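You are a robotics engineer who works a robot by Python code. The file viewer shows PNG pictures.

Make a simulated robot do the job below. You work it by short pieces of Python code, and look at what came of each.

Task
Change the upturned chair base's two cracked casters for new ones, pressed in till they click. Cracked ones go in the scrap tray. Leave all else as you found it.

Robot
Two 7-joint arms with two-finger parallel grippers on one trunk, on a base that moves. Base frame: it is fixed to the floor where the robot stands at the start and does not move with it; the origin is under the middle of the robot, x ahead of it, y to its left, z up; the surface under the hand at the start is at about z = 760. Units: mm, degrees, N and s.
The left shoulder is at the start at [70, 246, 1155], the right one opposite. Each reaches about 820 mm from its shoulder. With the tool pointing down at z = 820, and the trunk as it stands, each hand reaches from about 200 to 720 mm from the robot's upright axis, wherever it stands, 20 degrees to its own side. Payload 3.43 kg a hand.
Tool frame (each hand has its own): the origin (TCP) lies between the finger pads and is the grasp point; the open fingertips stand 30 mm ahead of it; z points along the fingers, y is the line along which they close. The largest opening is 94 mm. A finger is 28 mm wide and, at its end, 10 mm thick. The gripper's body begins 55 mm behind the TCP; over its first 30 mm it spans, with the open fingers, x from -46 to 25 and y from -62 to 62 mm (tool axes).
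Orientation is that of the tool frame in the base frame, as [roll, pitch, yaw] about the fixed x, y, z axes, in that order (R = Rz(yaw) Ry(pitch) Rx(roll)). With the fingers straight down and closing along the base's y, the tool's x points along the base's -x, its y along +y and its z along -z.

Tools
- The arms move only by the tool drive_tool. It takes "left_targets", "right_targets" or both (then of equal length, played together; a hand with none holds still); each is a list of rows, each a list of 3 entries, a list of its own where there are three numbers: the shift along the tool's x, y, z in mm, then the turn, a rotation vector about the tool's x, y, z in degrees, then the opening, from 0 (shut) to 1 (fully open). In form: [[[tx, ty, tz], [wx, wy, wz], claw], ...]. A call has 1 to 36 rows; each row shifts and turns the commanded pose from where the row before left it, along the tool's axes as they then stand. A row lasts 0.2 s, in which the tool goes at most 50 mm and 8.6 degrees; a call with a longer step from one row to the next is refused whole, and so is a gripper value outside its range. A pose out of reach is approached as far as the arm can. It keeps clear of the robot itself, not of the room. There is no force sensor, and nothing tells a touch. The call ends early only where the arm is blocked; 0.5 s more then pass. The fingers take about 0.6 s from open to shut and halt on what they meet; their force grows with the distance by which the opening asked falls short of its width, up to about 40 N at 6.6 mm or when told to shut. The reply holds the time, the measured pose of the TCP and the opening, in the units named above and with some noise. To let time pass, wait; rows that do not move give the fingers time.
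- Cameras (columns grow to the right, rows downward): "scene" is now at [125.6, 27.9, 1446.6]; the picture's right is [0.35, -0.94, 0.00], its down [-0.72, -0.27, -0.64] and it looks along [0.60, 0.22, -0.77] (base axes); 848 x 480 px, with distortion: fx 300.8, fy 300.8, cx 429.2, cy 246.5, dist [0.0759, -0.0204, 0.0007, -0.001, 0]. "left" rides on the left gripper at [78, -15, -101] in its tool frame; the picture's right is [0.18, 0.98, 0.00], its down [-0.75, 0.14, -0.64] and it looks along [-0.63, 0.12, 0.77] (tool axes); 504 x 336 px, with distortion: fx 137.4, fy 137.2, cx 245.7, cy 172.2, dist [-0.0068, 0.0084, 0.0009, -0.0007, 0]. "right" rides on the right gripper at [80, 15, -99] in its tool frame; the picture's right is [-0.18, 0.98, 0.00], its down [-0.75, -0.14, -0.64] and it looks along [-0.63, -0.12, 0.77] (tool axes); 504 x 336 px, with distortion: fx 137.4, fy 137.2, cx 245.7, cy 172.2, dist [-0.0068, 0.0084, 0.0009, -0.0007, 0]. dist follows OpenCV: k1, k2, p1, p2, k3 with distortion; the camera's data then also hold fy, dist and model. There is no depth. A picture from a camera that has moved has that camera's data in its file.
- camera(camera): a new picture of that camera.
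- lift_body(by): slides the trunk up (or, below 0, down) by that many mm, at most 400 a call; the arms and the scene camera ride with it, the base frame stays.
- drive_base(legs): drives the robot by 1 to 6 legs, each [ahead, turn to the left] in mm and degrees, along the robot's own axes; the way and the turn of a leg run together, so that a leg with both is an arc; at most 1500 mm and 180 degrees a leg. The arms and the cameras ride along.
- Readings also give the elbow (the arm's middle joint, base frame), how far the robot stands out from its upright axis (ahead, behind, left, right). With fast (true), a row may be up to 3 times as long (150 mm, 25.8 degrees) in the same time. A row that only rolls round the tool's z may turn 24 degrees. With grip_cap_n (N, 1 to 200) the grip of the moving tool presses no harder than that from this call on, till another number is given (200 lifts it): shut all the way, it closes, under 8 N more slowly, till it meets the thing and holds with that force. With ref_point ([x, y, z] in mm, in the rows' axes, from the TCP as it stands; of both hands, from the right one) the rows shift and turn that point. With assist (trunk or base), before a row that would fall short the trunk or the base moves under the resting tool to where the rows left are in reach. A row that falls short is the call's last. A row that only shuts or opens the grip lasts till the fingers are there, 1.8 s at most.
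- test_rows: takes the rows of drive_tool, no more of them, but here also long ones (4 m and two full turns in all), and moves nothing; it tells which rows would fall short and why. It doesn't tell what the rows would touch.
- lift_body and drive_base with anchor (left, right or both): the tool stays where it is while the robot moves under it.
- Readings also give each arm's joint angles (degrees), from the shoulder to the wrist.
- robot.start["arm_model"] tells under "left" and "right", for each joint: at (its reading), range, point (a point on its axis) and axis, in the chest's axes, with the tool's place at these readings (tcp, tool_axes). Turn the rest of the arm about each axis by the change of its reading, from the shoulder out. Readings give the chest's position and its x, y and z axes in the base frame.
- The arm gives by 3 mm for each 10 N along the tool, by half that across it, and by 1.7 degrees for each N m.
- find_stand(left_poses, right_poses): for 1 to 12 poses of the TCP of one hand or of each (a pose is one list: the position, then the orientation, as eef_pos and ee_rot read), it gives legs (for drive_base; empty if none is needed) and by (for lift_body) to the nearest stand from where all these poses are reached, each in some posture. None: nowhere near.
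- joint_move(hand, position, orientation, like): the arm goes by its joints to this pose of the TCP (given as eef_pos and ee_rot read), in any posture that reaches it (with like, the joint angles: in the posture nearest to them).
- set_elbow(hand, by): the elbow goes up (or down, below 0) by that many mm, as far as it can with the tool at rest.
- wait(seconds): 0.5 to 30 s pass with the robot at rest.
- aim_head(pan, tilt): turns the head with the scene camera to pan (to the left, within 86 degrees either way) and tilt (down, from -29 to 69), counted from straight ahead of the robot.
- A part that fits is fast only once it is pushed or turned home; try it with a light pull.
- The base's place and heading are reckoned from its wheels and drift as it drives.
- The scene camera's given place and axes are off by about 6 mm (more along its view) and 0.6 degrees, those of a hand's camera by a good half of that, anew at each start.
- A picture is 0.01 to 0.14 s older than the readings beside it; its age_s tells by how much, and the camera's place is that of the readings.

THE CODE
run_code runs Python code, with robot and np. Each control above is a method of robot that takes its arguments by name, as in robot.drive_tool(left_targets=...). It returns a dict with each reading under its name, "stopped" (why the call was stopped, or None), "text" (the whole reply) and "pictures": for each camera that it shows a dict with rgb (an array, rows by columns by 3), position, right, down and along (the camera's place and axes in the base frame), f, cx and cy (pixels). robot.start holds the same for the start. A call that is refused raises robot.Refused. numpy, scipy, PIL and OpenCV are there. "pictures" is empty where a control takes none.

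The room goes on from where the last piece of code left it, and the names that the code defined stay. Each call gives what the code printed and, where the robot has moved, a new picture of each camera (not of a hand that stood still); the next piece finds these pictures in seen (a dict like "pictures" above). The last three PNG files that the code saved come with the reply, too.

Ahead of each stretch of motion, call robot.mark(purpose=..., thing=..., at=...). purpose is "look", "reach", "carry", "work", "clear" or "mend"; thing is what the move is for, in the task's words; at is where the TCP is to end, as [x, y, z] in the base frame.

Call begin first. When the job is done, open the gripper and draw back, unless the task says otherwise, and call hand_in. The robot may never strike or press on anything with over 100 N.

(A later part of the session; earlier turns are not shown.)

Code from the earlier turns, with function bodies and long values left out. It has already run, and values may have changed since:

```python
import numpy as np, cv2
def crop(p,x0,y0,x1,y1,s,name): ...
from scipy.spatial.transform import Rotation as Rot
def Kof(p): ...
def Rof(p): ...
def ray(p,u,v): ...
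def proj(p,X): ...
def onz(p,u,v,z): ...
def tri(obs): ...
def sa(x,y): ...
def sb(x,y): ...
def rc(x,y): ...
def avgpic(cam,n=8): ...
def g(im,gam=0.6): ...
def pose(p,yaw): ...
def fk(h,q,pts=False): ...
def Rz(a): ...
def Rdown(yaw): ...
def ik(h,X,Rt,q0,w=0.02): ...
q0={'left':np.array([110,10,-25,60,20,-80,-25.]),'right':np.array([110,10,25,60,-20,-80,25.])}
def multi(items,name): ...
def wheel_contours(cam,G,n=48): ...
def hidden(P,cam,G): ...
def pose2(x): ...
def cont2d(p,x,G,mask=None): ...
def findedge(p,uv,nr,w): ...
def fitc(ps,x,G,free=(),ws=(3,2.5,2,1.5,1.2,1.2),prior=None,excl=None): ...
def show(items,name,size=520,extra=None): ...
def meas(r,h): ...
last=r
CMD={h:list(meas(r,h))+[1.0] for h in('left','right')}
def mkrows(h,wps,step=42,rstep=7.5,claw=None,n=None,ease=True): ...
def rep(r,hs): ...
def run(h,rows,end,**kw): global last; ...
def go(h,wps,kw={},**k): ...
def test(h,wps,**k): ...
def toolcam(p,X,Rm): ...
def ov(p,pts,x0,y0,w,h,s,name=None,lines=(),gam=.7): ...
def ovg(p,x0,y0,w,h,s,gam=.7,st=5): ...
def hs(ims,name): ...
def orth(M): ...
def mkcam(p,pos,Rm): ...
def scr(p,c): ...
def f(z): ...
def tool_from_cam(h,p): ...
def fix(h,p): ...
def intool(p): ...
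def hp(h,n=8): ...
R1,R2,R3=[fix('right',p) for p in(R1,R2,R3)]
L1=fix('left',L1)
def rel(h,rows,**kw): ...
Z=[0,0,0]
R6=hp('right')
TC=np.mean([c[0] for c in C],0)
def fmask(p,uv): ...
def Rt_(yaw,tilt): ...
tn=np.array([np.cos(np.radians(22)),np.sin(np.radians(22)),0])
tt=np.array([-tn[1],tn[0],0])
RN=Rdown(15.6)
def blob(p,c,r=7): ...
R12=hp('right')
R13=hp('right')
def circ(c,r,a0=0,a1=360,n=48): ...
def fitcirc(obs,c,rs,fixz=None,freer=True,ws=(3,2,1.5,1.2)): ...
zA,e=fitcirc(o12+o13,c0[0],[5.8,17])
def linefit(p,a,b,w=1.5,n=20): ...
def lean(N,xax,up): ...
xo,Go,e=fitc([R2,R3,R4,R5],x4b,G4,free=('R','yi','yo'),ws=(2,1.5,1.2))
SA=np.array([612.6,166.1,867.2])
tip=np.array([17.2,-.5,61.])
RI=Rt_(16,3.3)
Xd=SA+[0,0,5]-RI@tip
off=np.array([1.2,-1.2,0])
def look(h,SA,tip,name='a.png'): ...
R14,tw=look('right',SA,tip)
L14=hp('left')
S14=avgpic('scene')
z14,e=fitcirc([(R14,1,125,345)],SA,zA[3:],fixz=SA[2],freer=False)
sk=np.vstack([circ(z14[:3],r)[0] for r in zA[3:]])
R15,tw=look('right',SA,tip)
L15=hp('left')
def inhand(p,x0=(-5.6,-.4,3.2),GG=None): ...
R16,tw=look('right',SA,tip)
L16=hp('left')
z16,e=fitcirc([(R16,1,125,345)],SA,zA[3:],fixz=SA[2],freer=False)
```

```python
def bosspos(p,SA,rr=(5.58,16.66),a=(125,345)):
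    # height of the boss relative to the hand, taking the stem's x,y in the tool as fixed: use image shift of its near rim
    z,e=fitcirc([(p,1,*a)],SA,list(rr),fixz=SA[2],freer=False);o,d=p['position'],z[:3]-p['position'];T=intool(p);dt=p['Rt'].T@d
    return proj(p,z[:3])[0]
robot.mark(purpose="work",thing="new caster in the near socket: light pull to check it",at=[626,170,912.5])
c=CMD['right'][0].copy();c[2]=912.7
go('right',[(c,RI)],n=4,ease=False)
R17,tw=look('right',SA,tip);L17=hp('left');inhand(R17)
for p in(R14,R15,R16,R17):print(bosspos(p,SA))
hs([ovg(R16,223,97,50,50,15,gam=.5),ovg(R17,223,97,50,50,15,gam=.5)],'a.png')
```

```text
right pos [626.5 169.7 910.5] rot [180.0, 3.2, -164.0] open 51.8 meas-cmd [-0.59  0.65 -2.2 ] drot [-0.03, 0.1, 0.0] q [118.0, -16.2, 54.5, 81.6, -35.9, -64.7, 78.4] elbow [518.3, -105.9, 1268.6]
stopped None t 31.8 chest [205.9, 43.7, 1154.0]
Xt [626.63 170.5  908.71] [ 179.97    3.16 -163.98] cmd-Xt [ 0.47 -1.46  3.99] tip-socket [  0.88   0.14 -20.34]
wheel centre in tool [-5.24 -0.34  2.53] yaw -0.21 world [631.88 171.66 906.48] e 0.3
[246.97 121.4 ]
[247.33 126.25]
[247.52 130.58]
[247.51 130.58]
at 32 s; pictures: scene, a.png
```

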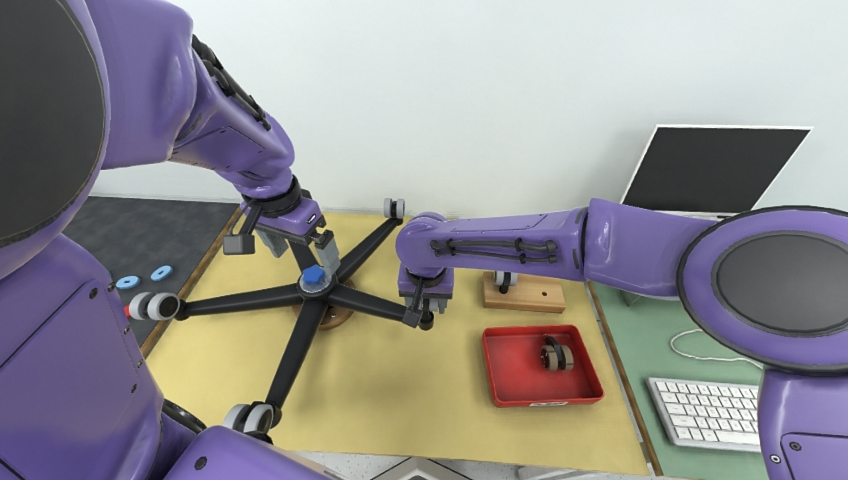

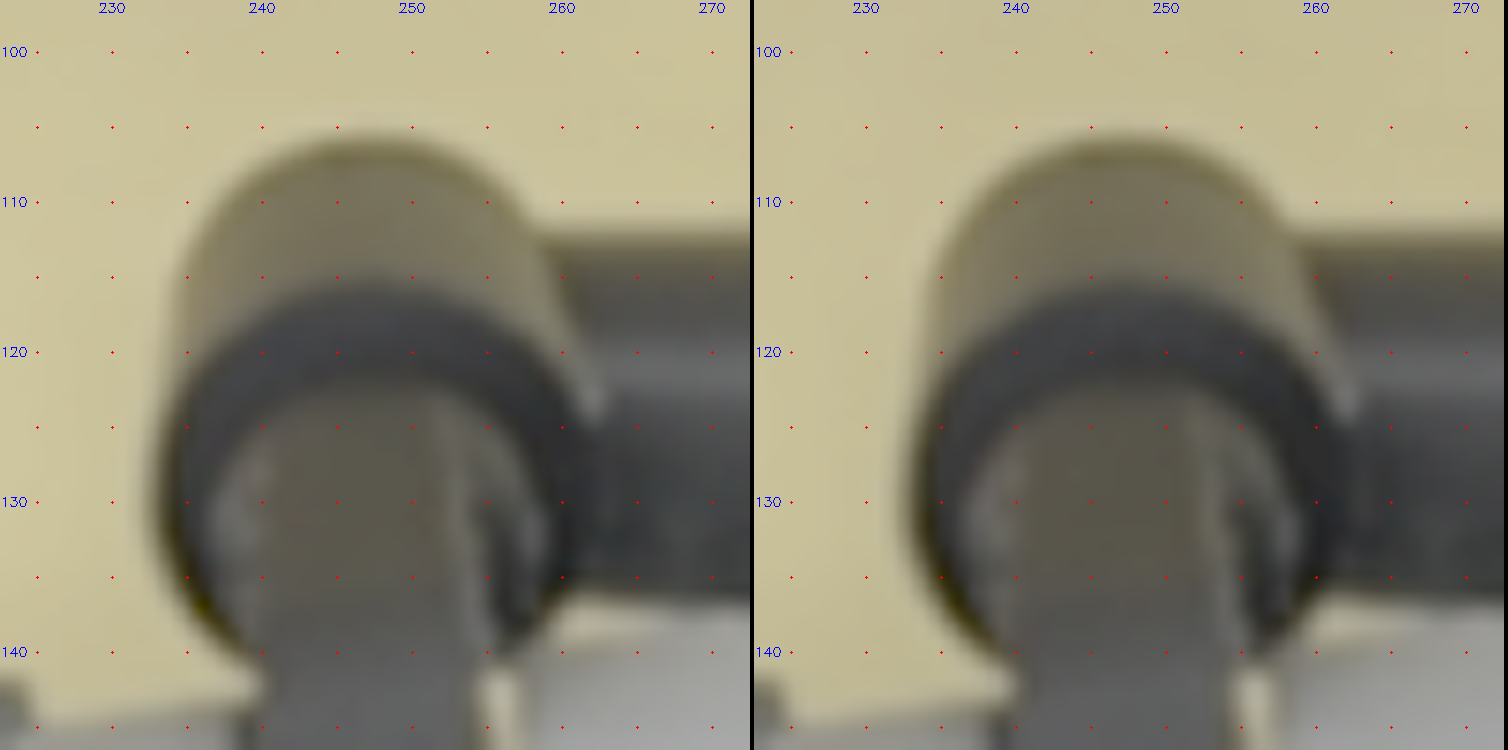

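```python
pk=[610,-240,1040]
robot.mark(purpose="clear",thing="new caster in the near socket",at=pk)
c=CMD['right'][0].copy()
rel('right',[[[0,0,2.5],Z,.3],[Z,Z,.9]])
go('right',[(c+[0,0,62],RI),([622,80,1025],Rdown(14)),(pk,Rdown(5))],claw=1.0)
S18=avgpic('scene');L18=hp('left')
b0=tri([(R2,478,178),(R3,435,220.5),(R6,459,230),(R13,477,222)]);print(b0)
for p in(R2,R3,R6,R13): p.pop('poly',None)
xB,_,e=fitc([R2,R6,R13,R14],list(b0[0])+[16],Go,ws=(4,3,2,1.5,1.2));print(xB,e)
show([(R2,xB,Go),(R6,xB,Go),(R13,xB,Go)],'a.png')
xs,_,e=fitc([L18],[632,171.7,906.3,196],Go,ws=(4,3,2,1.5,1.2));print('new seated, left cam',xs,e)
xs0,_,e=fitc([L1],xo,Go,ws=(4,3,2,1.5,1.2));print('old seated, left cam',xs0,e)
hs([ovg(L1,65,70,95,75,8,gam=.5),ovg(L18,65,70,95,75,8,gam=.5)],'b.png')
```

```text
right pos [627.2 171.9 910.4] rot [180.0, 3.2, -164.0] open 84.9 meas-cmd [-0.03  2.81  0.2 ] drot [-0.03, 0.1, 0.0] q [118.0, -16.2, 54.5, 81.5, -35.8, -64.8, 78.3] elbow [521.5, -105.3, 1267.6]
stopped None t 32.6 chest [205.3, 44.1, 1154.6]
right pos [ 607.1 -238.4 1038.2] rot [-180.0, -0.2, -174.7] open 92.9 meas-cmd [-2.9  1.6 -1.8] drot [-0.02, 0.2, 0.3] q [155.1, 59.6, 31.5, 123.8, -37.5, -92.9, 66.7] elbow [350.9, -448.3, 1289.5]
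stopped None t 36.0 chest [205.8, 44.1, 1154.4]
(array([757.69, 624.33, 910.01]), [1.6, 4.9, 5.6, 2.2])
[762.54 637.69 905.35  16.01] 0.3768861031826794
new seated, left cam [632.54 174.29 909.43 195.56] 0.24990714798357969
old seated, left cam [596.13 160.88 905.62  16.5 ] 0.3440894564843173
at 36 s; pictures: scene, right, a.png, b.png
```

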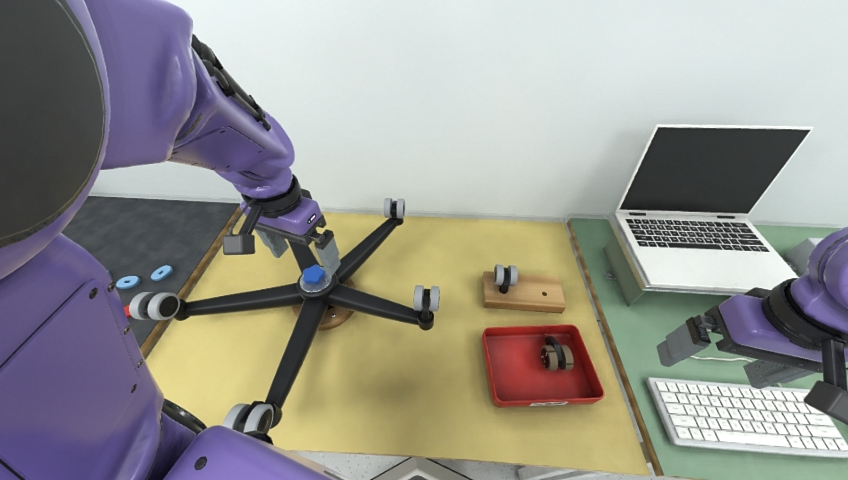

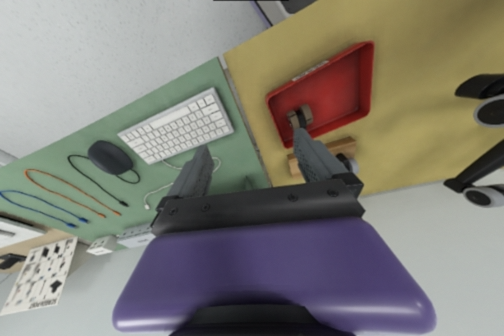

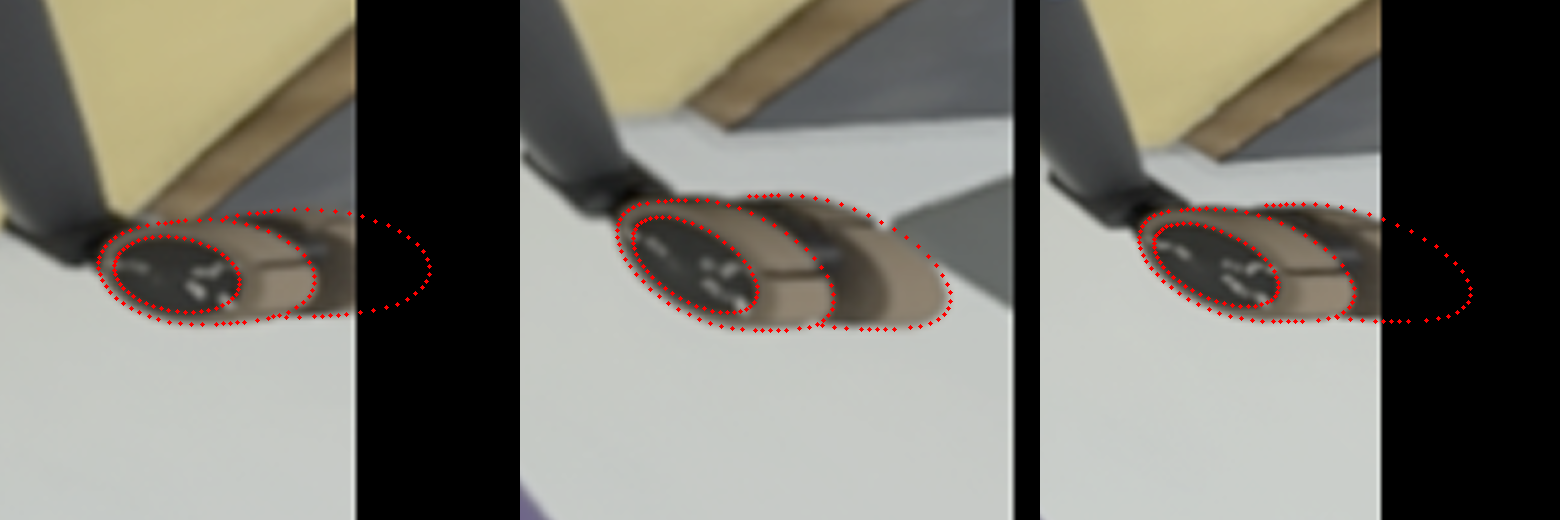

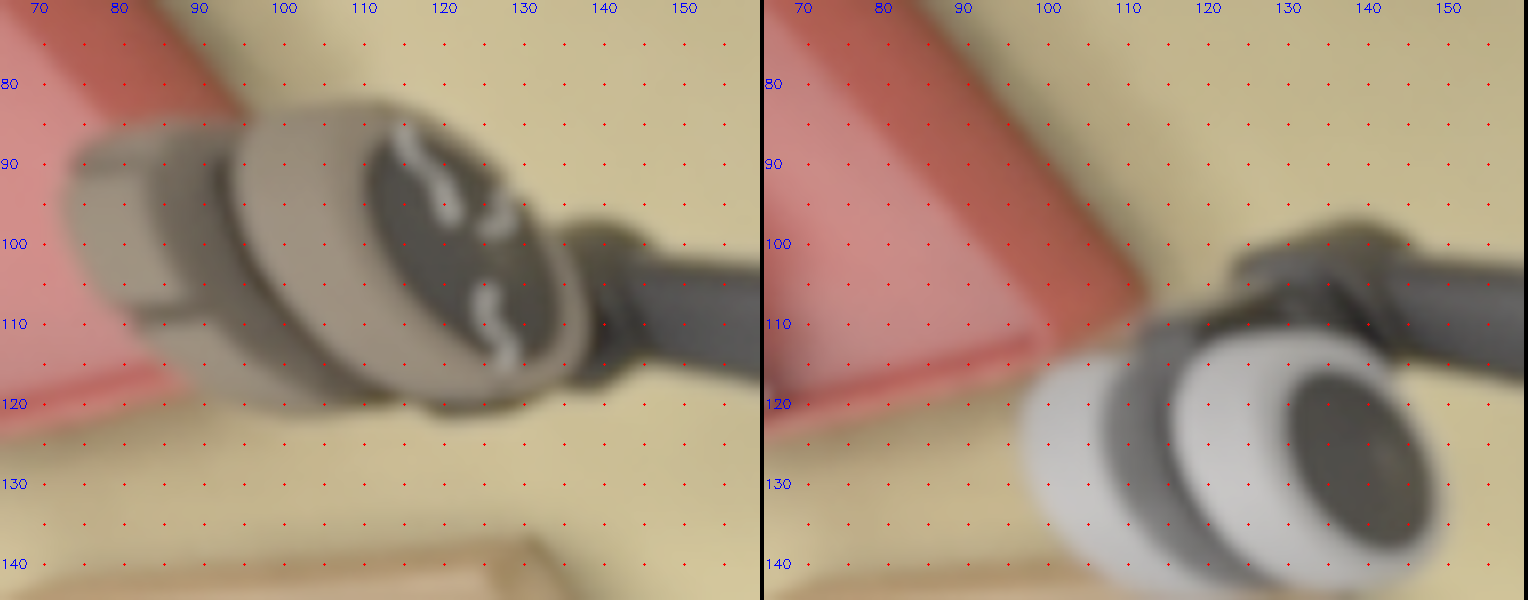

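```python
print(CMD['left'],last['left_eef_pos'],L18['Xt'])
RB=Rdown(16);SB=xB[:3]+Rz(16)@[19.2,0,-39]
pB=xB[:3]+[0,0,4];pI=SB+[0,0,-20]-RI@tip;print(SB,pI)
pT2=TC+45*tt+3*tn;pT2[2]=822
n1=np.array([800.4,27.8,824.3])
ch=np.array([205.5,44,1155]);q=np.array(last['left_joint angles'])
for k,X,Rm in[('B',pB,RB),('Bup',pB+[0,0,70],RB),('ins',pI,RI),('insup',pI+[0,0,55],RI),('press',pI-[0,0,12],RI),('tray',pT2,Rt_(22,25)),('n1',n1+[-5,-1,3],RN),('n1up',n1+[-5,-1,80],RN)]:
    qq,e=ik('left',Rz(1.65)@(X-ch),Rz(1.65)@Rm,q0['left']);print(k,qq.round(0),round(e,1))
t=robot.test_rows(left_targets=mkrows('left',[(pB+[0,0,80],RB),(pB,RB),(pI+[0,0,50],RI),(pI-[0,0,12],RI)])[0]);print(t['text'])
t=robot.test_rows(left_targets=mkrows('left',[([640,150,1020],Rt_(20,10)),(pT2+[0,0,80],Rt_(22,20)),(pT2,Rt_(22,25)),(n1+[-40,-10,100],RN),(n1+[-5,-1,3],RN)])[0]);print(t['text'])
```

```text
[array([ 577.8,  371.7, 1043. ]), array([[-1.  ,  0.03, -0.  ],
       [ 0.03,  1.  , -0.  ],
       [-0.  , -0.  , -1.  ]]), 1.0] [578.2, 372.5, 1042.5] [ 579.16  372.97 1044.36]
[780.99 642.99 866.35] [793.98 647.23 908.24]
B [112.  30. -25.  47.  35. -75.  -4.] 0.0
Bup [121.  29. -28.  48.  35. -82.  -1.] 0.0
ins [103.  33. -19.  31.  36. -80.  -0.] 0.0
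insup [111.  32. -21.  34.  35. -85.   2.] 0.0
press [101.  33. -18.  30.  36. -79.  -0.] 0.0
tray [115. -21.  45.  95. -71. -62. 151.] 0.1
n1 [104. -21.  13.  49.   7. -63.  64.] 0.0
n1up [116. -21.  14.  56.  14. -68.  63.] 0.0
every row is in reach
left hand would fall short: row 1, 2, 3, 4, 5, 6, 7, 8, 9, 10, 11, 12, 13 (row 1: the arm would meet the robot's body; short by 12.0 mm and 1.0 degrees; another posture of the arm reaches the last pose; with assist the robot looks for a place from which the rows are in reach)
at 36 s; pictures: scene
```

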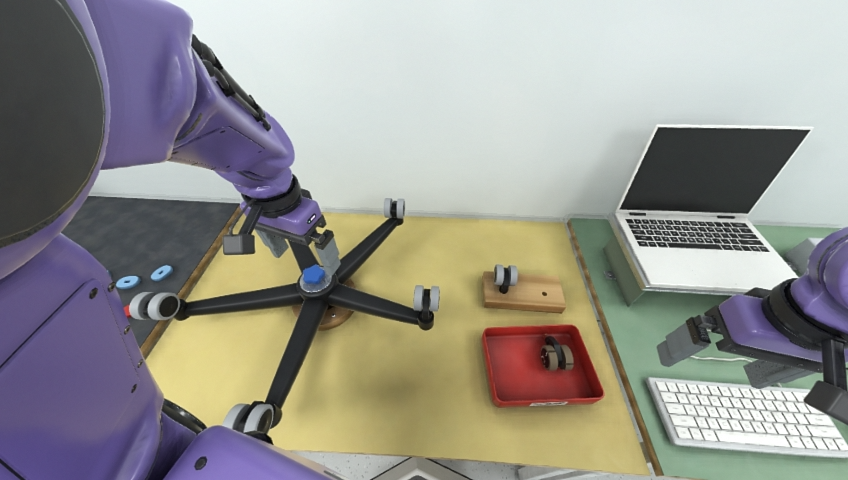

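```python
def testlong(h,wps):
    X,Rm=CMD[h][0],CMD[h][1];rows=[]
    for P,Q in wps:
        P=np.array(P,float);rows.append([list(map(float,Rm.T@(P-X))),list(map(float,np.degrees(Rot.from_matrix(Rm.T@Q).as_rotvec()))),1.]);X,Rm=P,Q
    t=robot.test_rows(**{h+'_targets':rows});print(t['text']);return t
for ty,tl in((22,25),(0,20),(22,0),(-20,20)):
    print(ty,tl)
    testlong('left',[(pB+[0,0,80],RB),(pB,RB),(pB+[0,0,70],RB),([730,420,1020],RB),([690,150,1020],Rt_((ty+16)/2,tl/2)),(pT2+[0,0,100],Rt_(ty,tl)),(pT2,Rt_(ty,tl)),(n1+[-40,-10,100],RN),(n1+[-5,-1,3],RN),(n1+[-5,-1,100],RN),([780,300,1020],RI),(pI+[0,0,70],RI),(pI,RI)])
```

```text
22 25
left hand would fall short: row 6 (row 6: the arm would meet the robot's body; short by 187.0 mm and 11.0 degrees; another posture of the arm reaches the last pose; with assist the robot looks for a place from which the rows are in reach)
0 20
left hand would fall short: row 6 (row 6: the arm would meet the robot's body; short by 115.0 mm and 7.0 degrees; another posture of the arm reaches the last pose; with assist the robot looks for a place from which the rows are in reach)
22 0
left hand would fall short: row 6 (row 6: the arm would meet the robot's body; short by 43.0 mm and 1.0 degrees; another posture of the arm reaches the last pose; with assist the robot looks for a place from which the rows are in reach)
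-20 20
left hand would fall short: row 6 (row 6: the arm would meet the robot's body; short by 73.0 mm and 7.0 degrees; another posture of the arm reaches the last pose; with assist the robot looks for a place from which the rows are in reach)
at 36 s; pictures: scene
```

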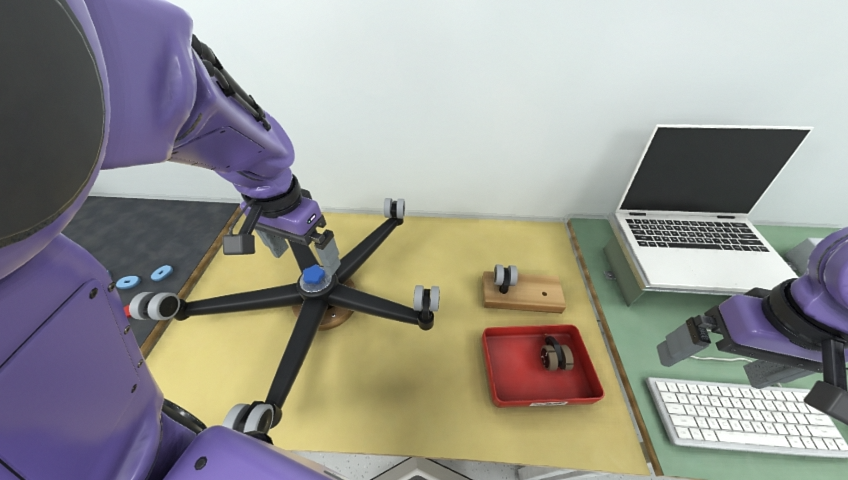

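```python
robot.mark(purpose="reach",thing="far cracked caster",at=list(map(float,pB)))
go('left',[([720,580,1020],Rdown(13)),(pB+[-3,-3,78],RB)])
L20=hp('left');print(L20['Xt'])
xB1,_,e=fitc([L20],xB,Go,ws=(5,4,3,2,1.5,1.2));print(xB1,e)
show([(L20,xB1,Go)],'a.png',700)
```

```text
left pos [758.5 638.  988.3] rot [180.0, -0.1, -164.1] open 93.8 meas-cmd [-1.04  3.31  0.95] drot [-0.03, 0.1, -0.1] q [120.1, 24.6, -36.1, 49.6, 45.3, -83.9, -4.3] elbow [520.1, 421.6, 1265.8]
stopped None t 38.3 chest [204.6, 43.8, 1154.5]
[759.69 638.17 989.45]
[766.93 636.09 907.57  16.11] 0.38380450429748186
at 38 s; pictures: scene, left, a.png
```

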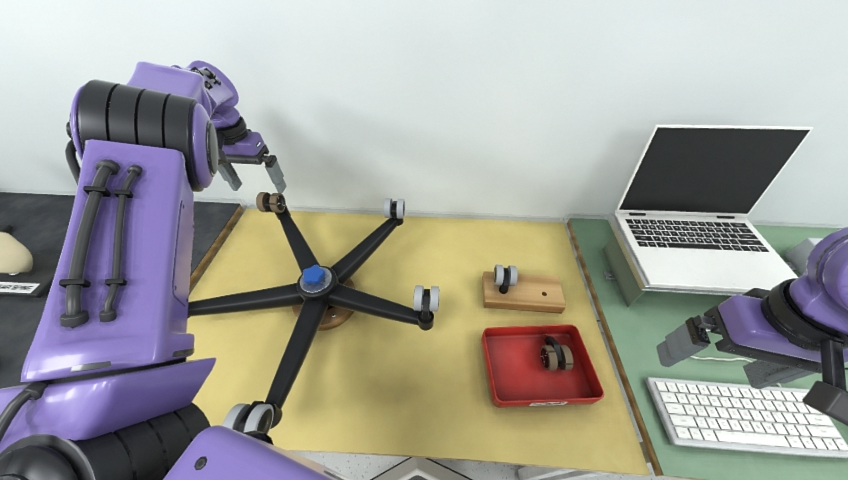

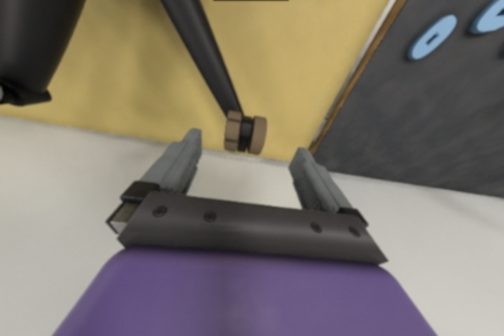

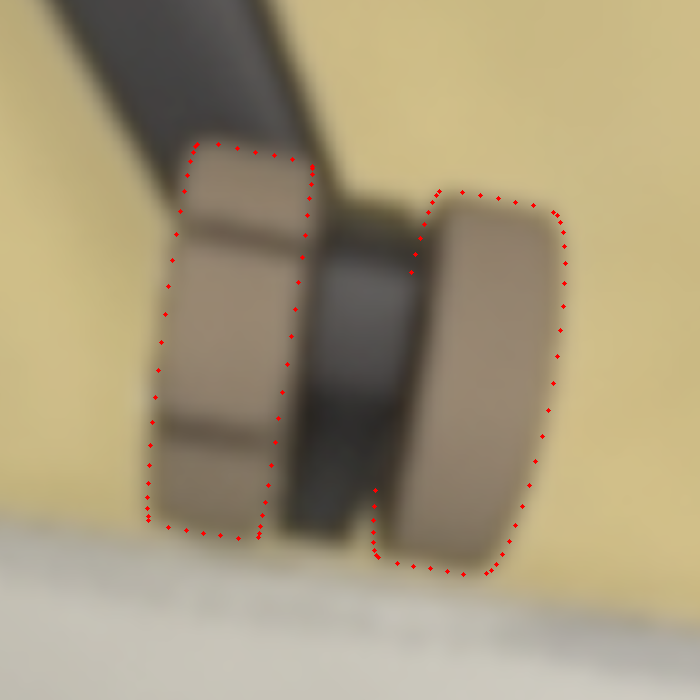

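```python
tg=np.array([767.6,636.3,910.])+[0,-1,-1]
go('left',[(tg+[-1,0,35],RB),(tg,RB)],step=30)
L21=hp('left');print(L21['Xt'],CMD['left'][0]-L21['Xt'])
x21,_,e=fitc([L21],xB1,Go,ws=(4,3,2,1.5,1.2));print(x21,e,'in tool',L21['Rt'].T@(x21[:3]-L21['Xt']))
xB2,Gl,e=fitc([L20,L21],x21,Go,free=('R','yi','yo'),ws=(2,1.5,1.2));print(xB2,Gl,e,'in tool',L21['Rt'].T@(xB2[:3]-L21['Xt']))
show([(L20,xB2,Gl),(L21,xB2,Gl)],'a.png',700)
```

```text
left pos [766.7 637.1 908.5] rot [180.0, -0.1, -164.1] open 93.8 meas-cmd [-0.9  1.8 -0.5] drot [-0.03, 0.1, -0.1] q [109.4, 26.9, -31.4, 45.2, 45.3, -77.1, -6.4] elbow [531.0, 428.5, 1211.7]
stopped None t 39.7 chest [204.8, 44.0, 1153.7]
[766.66 636.55 909.58] [ 0.94 -1.25 -0.58]
[766.04 635.32 905.65  15.56] 0.4091994845820848 in tool [ 0.92 -1.01  3.93]
[769.41 637.17 900.73  16.04] {'R': np.float64(25.835024507891372), 'yi': np.float64(8.280445213267011), 'yo': np.float64(25.069992286185837), 'rh': 18.5, 'bv': 1.2} 0.4503068538589242 in tool [-2.84 -0.15  8.84]
at 40 s; pictures: scene, left, a.png
```

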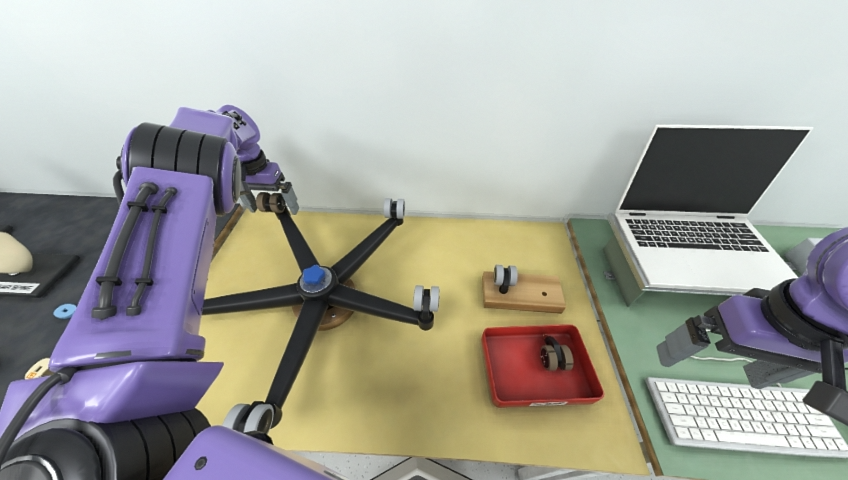

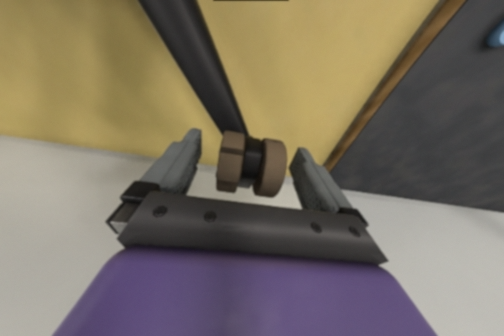

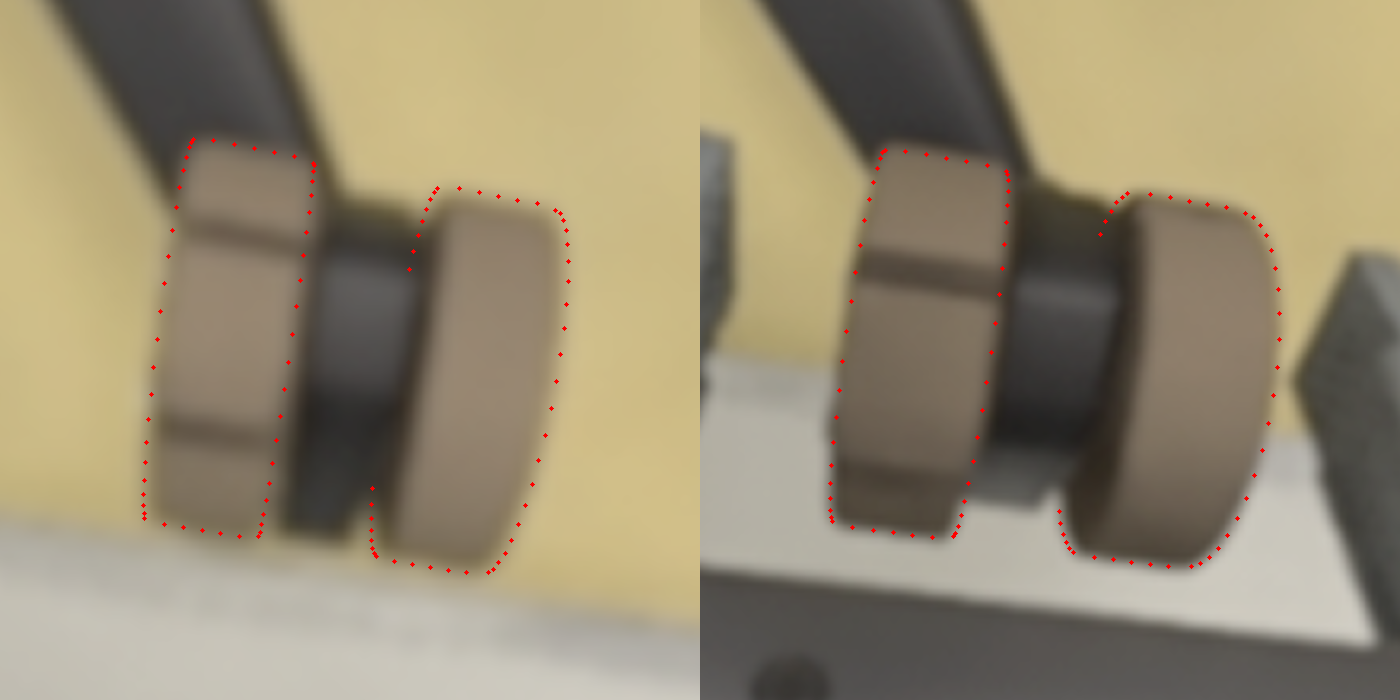

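```python
rel('left',[[[0,-.8,0],Z,.75],[Z,Z,0]])
L22=hp('left');inhand(L22,(.9,-.3,4))
robot.mark(purpose="work",thing="far cracked caster: pull it out of its socket",at=[767,635,965])
rel('left',[[[0,0,-d],Z,0] for d in (3,4,4,4,5,9,14,14)])
L23=hp('left');inhand(L23,(.9,-.3,4));S23=avgpic('scene')
hs([ovg(L23,200,95,100,110,7),ovg(S23,245,165,60,60,12)],'a.png')
tail=[(n1+[-40,-10,100],RN),(n1+[-5,-1,3],RN),(n1+[-5,-1,100],RN),([780,300,1020],RI),(pI+[0,0,70],RI),(pI,RI)]
for ty,tl in((22,25),(22,0),(-30,20),(-68,25),(-68,10)):
    print(ty,tl)
    testlong('left',[([740,420,1020],RB),([710,150,1020],Rt_((ty+16)/2,tl/2)),(pT2+[20,20,100],Rt_(ty,tl)),(pT2,Rt_(ty,tl))]+tail)
```

```text
left pos [767.  635.4 909.1] rot [180.0, -0.1, -164.2] open 51.6 meas-cmd [-0.82  0.87  0.1 ] drot [-0.03, 0.1, -0.2] q [109.2, 26.8, -31.2, 44.8, 45.3, -77.3, -6.1] elbow [531.9, 427.5, 1213.1]
stopped None t 41.4 chest [204.9, 44.0, 1153.6]
wheel centre in tool [1.93 0.41 3.55] yaw -0.3 world [767.32 636.51 907.4 ] e 0.37
left pos [768.3 637.5 966.2] rot [180.0, -0.1, -164.2] open 51.6 meas-cmd [0.48 2.97 0.2 ] drot [-0.03, 0.1, -0.2] q [116.0, 26.2, -32.8, 45.6, 44.0, -83.2, -2.9] elbow [524.6, 421.7, 1246.0]
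stopped None t 43.6 chest [204.9, 44.0, 1153.6]
wheel centre in tool [1.7 0.6 3.8] yaw 0.0 world [767.97 637.64 963.03] e 0.28
22 25
every row is in reach
22 0
every row is in reach
-30 20
every row is in reach
-68 25
every row is in reach
-68 10
every row is in reach
at 44 s; pictures: scene, left, a.png
```

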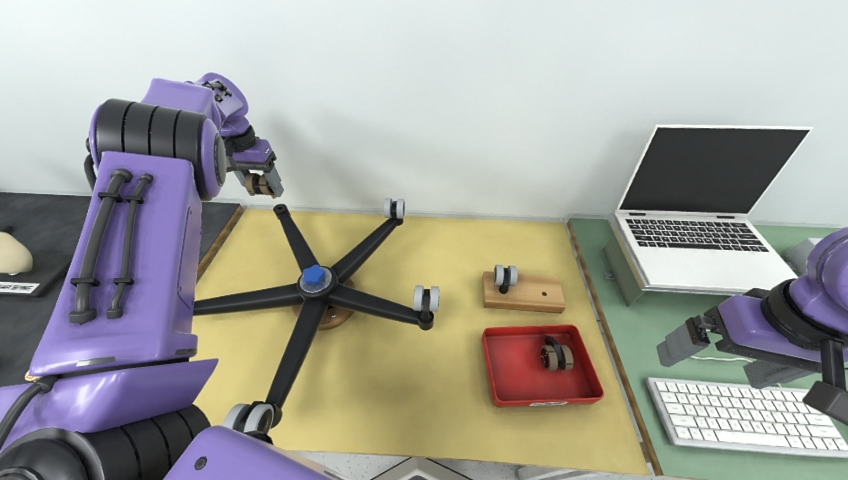

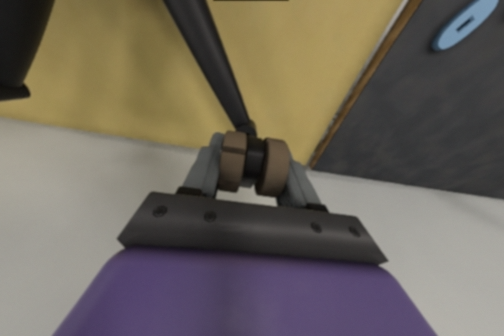

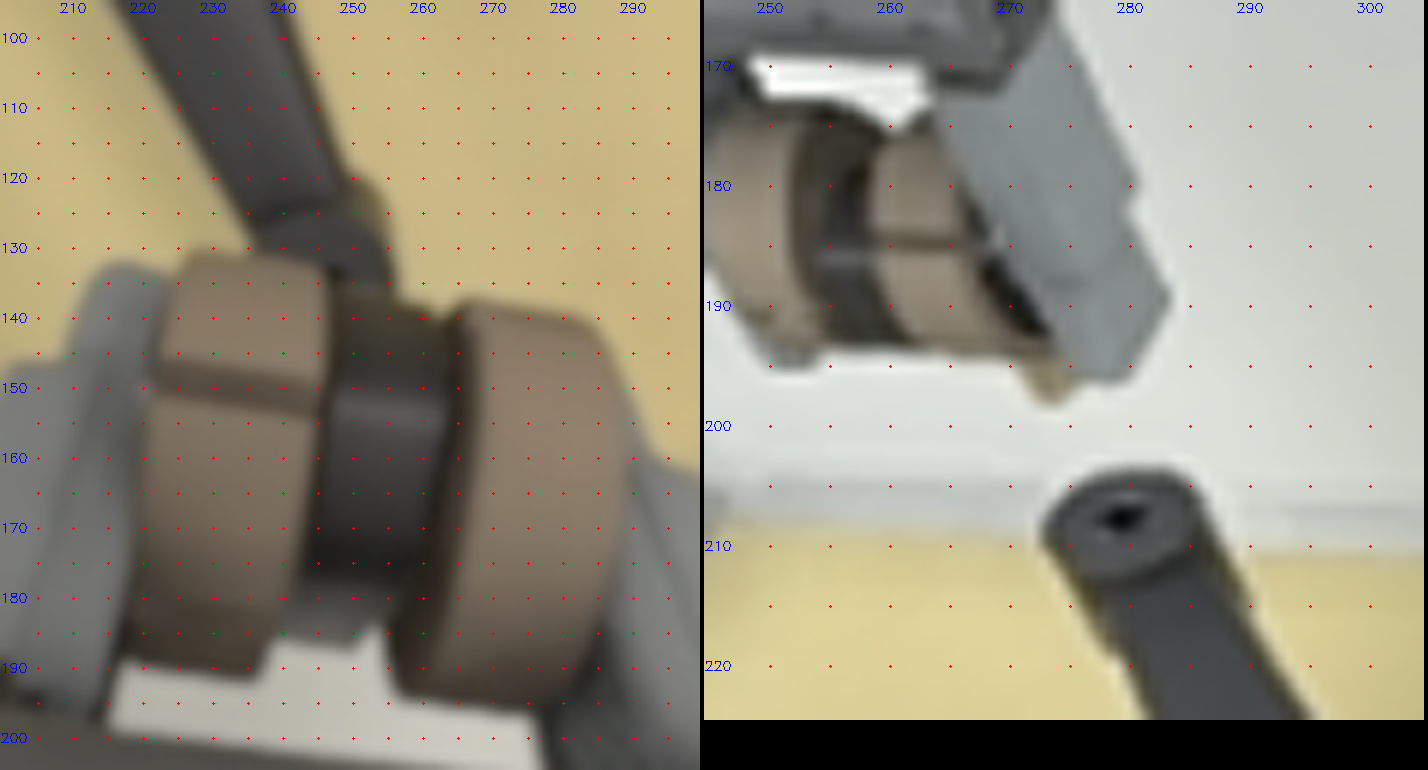

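```python
c=onz(R13,92,109,788);xt,_,e=fitc([R12,R13,R14],list(c)+[22],Go,ws=(5,4,3,2,1.5,1.2));print(xt,e,'t',(xt[:3]-TC)@tt,'n',(xt[:3]-TC)@tn)
pT2=TC+42*tt+1*tn;pT2[2]=821
RT2=Rt_(22,25)
W=[([760,560,1010],RB),([735,330,1025],Rt_(17,5)),([690,100,1015],Rt_(19,14)),(pT2+[18,18,95],Rt_(22,24))]
t=test('left',W+[(pT2,RT2)])
if 'every row' in t['text']:
    robot.mark(purpose="carry",thing="far cracked caster to the scrap tray",at=list(map(float,pT2)))
    go('left',W)
    L24=hp('left');print(L24['Xt'])
    pts=[[*(TC+a*tt+b*tn)[:2],800] for a in(-98,98) for b in (-72,72)]+[pT2*[1,1,0]+[0,0,763]]
    ov(L24,pts,100,0,300,230,4,'a.png')
```

```text
[ 657.57 -110.76  787.27   22.68] 0.41745087706669437 t -41.03970624970306 n 10.43712879902216
21 every row is in reach
left pos [638.7 -18.1 918.8] rot [-179.7, 23.7, -157.8] open 51.6 meas-cmd [2.99 1.2  2.8 ] drot [-0.37, 0.17, 0.08] q [128.2, -11.6, 50.6, 101.0, -58.7, -64.6, 140.2] elbow [512.5, 203.3, 1313.6]
stopped None t 49.8 chest [204.8, 43.9, 1153.7]
[639.18 -17.52 921.07]
at 50 s; pictures: scene, left, a.png
```

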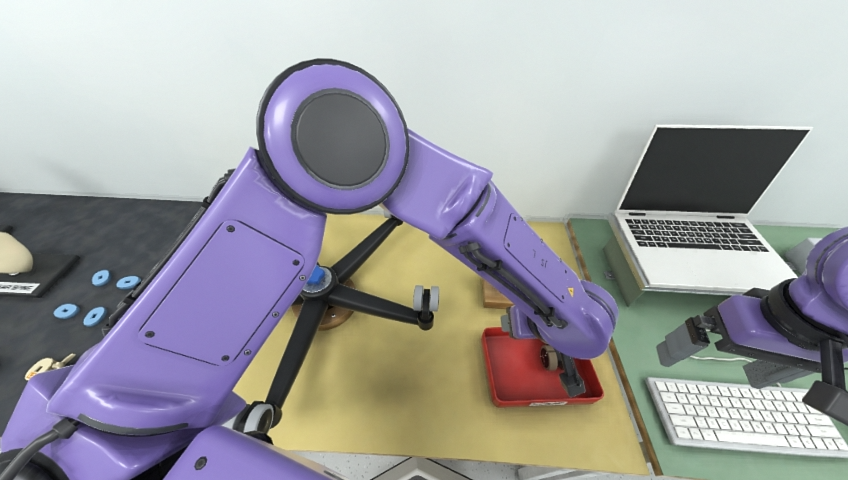

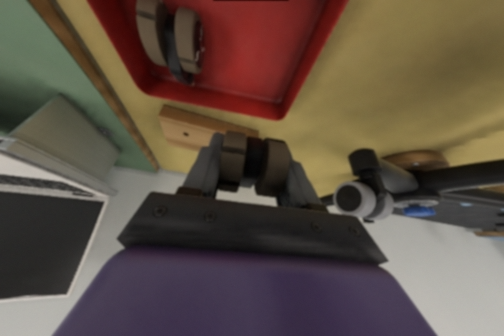

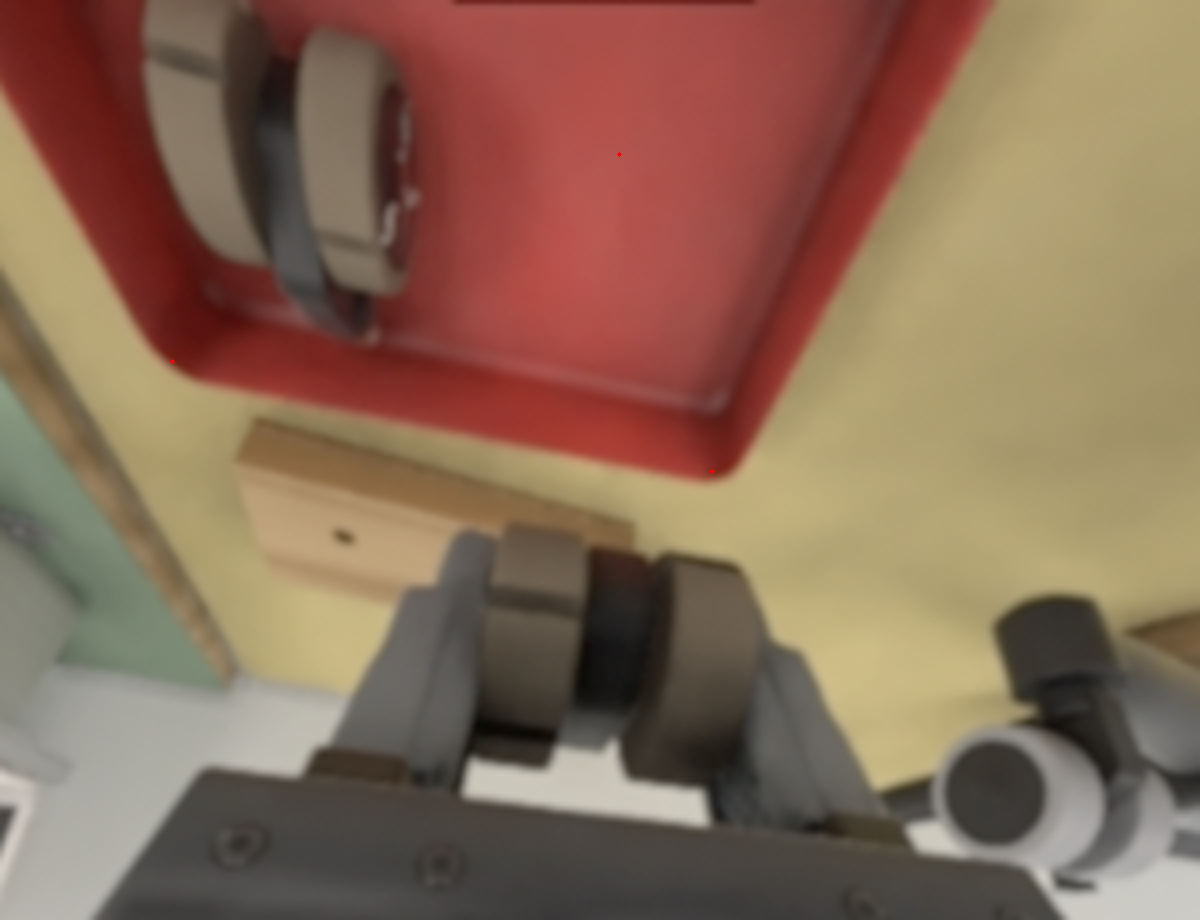

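```python
pT2=TC+42*tt-4*tn;pT2[2]=817
go('left',[(pT2,RT2)],step=30)
X=np.array(last['left_eef_pos'])
if not last['stopped'] and np.linalg.norm(X-pT2)<7:
    robot.mark(purpose="clear",thing="far cracked caster in the scrap tray",at=list(map(float,pT2)))
    rel('left',[[Z,Z,.7]])
    RN=Rdown(15.4)
    robot.mark(purpose="reach",thing="left new caster in the block",at=[795,26,828])
    W=[(pT2+[18,6,62],Rt_(21,18)),(n1+[-40,-11,98],RN)]
    t=test('left',W,claw=.9)
    if 'every row' in t['text']:
        go('left',W,claw=.9)
        L25=hp('left');print(L25['Xt'],CMD['left'][0]-L25['Xt'])
        x25,_,e=fitc([L25],list(n1)+[195.3],Go,ws=(4,3,2,1.5,1.2));print(x25,e)
        show([(L25,x25,Go)],'a.png',700)
```

```text
left pos [613.4 -38.2 817.1] rot [179.9, 25.0, -158.3] open 51.6 meas-cmd [0.33 0.97 0.1 ] drot [0.08, 0.03, -0.26] q [106.6, -15.5, 50.3, 94.1, -76.2, -72.9, 154.8] elbow [546.3, 180.8, 1213.4]
stopped None t 52.1 chest [204.4, 43.5, 1153.9]
left pos [613.3 -38.3 815.7] rot [179.9, 25.0, -158.3] open 65.7 meas-cmd [ 0.23  0.87 -1.3 ] drot [0.08, 0.03, -0.26] q [106.6, -15.5, 50.2, 94.3, -76.2, -72.8, 154.8] elbow [546.3, 180.8, 1213.4]
stopped None t 52.6 chest [204.3, 43.6, 1153.9]
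7 every row is in reach
left pos [760.   18.  918.7] rot [180.0, -0.2, -164.6] open 84.6 meas-cmd [-0.4  1.2 -3.6] drot [-0.05, 0.19, 0.0] q [99.6, 5.8, 67.2, 67.9, -46.4, -87.9, 100.1] elbow [570.7, 285.6, 1195.1]
stopped None t 54.7 chest [204.5, 44.2, 1156.9]
[761.64  19.56 920.09] [-1.24 -2.76  2.21]
[803.09  28.95 824.97 194.74] 0.3371067971553664
at 55 s; pictures: scene, left, a.png
```

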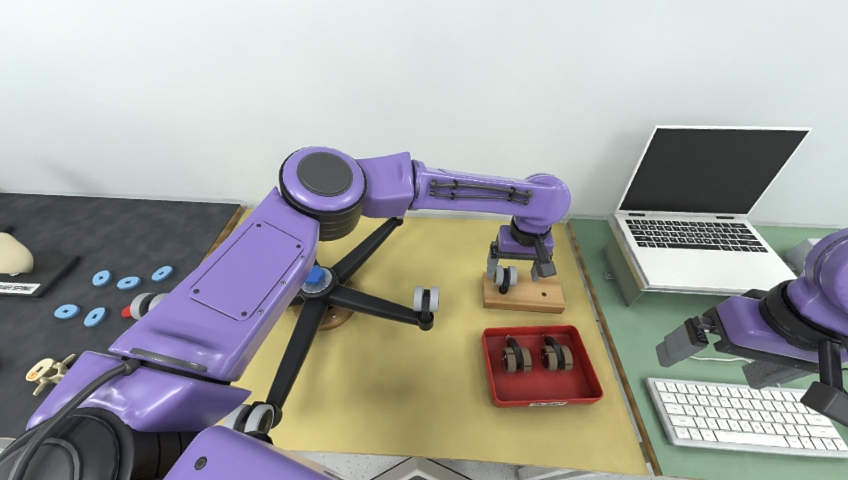

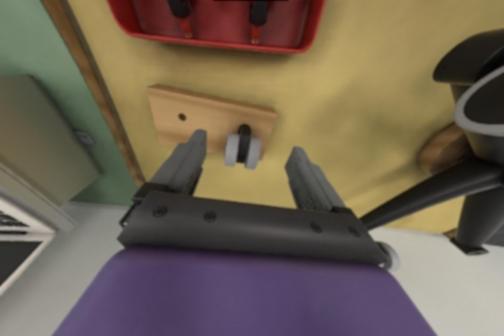

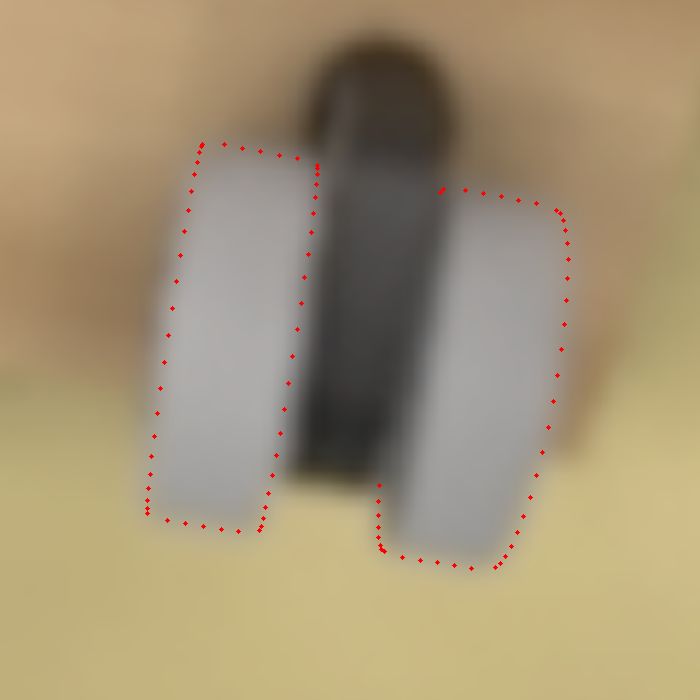

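```python
cn=np.array([802.5,28.7,825.])
tg=cn+RN@[5.5,0,-3.5]+[-.5,-1.3,0]
go('left',[(tg+RN@[5,0,-55],RN),(tg,RN)],step=35)
L26=hp('left');print(L26['Xt'],CMD['left'][0]-L26['Xt'],Rot.from_matrix(L26['Rt']).as_euler('xyz',degrees=True))
x26,_,e=fitc([L26],list(cn)+[195.3],Go,ws=(4,3,2,1.5,1.2));print(x26,e,'in tool',L26['Rt'].T@(x26[:3]-L26['Xt']))
show([(L26,x26,Go)],'a.png',700)
```

```text
left pos [794.7  28.  828.1] rot [180.0, -0.1, -164.6] open 84.6 meas-cmd [-2.    2.06 -0.4 ] drot [-0.03, 0.1, 0.0] q [88.2, -0.8, 64.0, 49.8, -50.5, -82.0, 88.5] elbow [570.0, 249.5, 1130.1]
stopped None t 56.2 chest [205.2, 45.4, 1151.3]
[797.51  27.23 830.63] [-0.81 -1.29 -2.13] [ 179.99   -0.06 -164.82]
[803.12  28.16 827.11 195.12] 0.3997949193697945 in tool [-5.67 -0.58  3.51]
at 56 s; pictures: scene, left, a.png
```

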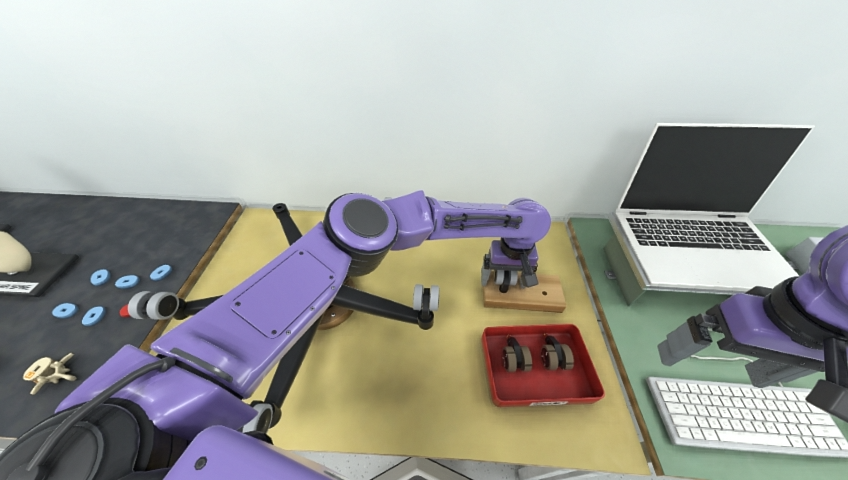

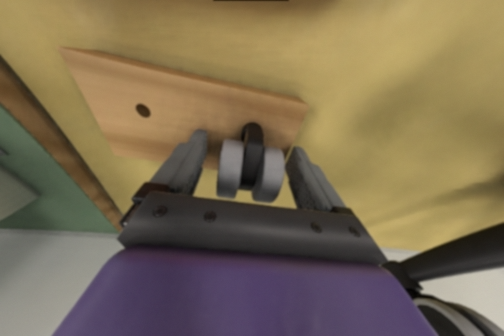

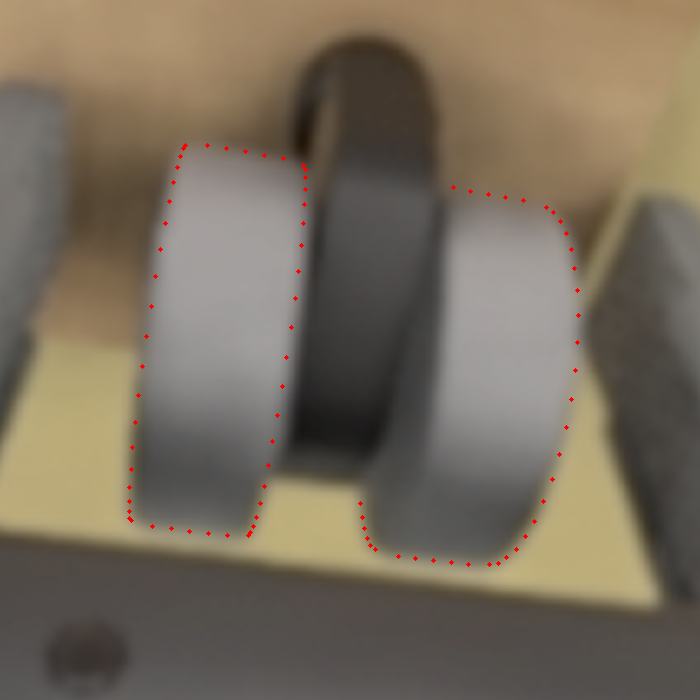

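```python
rel('left',[[[0,-1,0],Z,.7],[Z,Z,0]])
L27=hp('left');inhand(L27)
robot.mark(purpose="carry",thing="new caster to the far empty socket",at=[798,646,935])
rel('left',[[[0,0,-d],Z,0] for d in (5,10,15,25,15)])
L28=hp('left');c28=inhand(L28);R28=hp('right');S28=avgpic('scene')
print(L27['Xt'],L28['Xt'])
hs([ovg(L27,215,100,75,110,7,gam=.6),ovg(L28,215,100,75,110,7,gam=.6)],'a.png')
u=proj(R28,L28['Xt']+L28['Rt']@[15,0,40])[0];print(u)
hs([ovg(R28,int(u[0])-35,int(u[1])-35,70,70,10,gam=.6),ovg(S28,475,240,70,70,10,gam=.6)],'b.png')
```

```text
left pos [794.8  26.  828. ] rot [180.0, -0.2, -164.6] open 51.8 meas-cmd [-2.16  1.02 -0.5 ] drot [-0.05, 0.19, 0.0] q [88.1, -1.2, 64.0, 49.2, -50.2, -82.2, 88.3] elbow [566.3, 247.8, 1128.3]
stopped None t 57.1 chest [205.1, 45.6, 1151.3]
wheel centre in tool [-3.51 -0.19 -1.6 ] yaw -0.84 world [800.47  28.72 831.42] e 0.38
left pos [797.2  25.8 900.8] rot [180.0, -0.2, -164.6] open 51.8 meas-cmd [0.24 0.82 2.3 ] drot [-0.05, 0.19, 0.0] q [95.5, 1.7, 66.8, 54.9, -45.5, -89.0, 92.7] elbow [569.9, 261.6, 1171.3]
stopped None t 58.6 chest [206.3, 42.7, 1152.5]
wheel centre in tool [-6.19  0.56  3.88] yaw 0.32 world [803.88  28.86 896.85] e 0.35
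[797.03  27.99 829.82] [798.07  26.67 900.74]
[352.87 171.82]
at 59 s; pictures: scene, left, a.png, b.png
```

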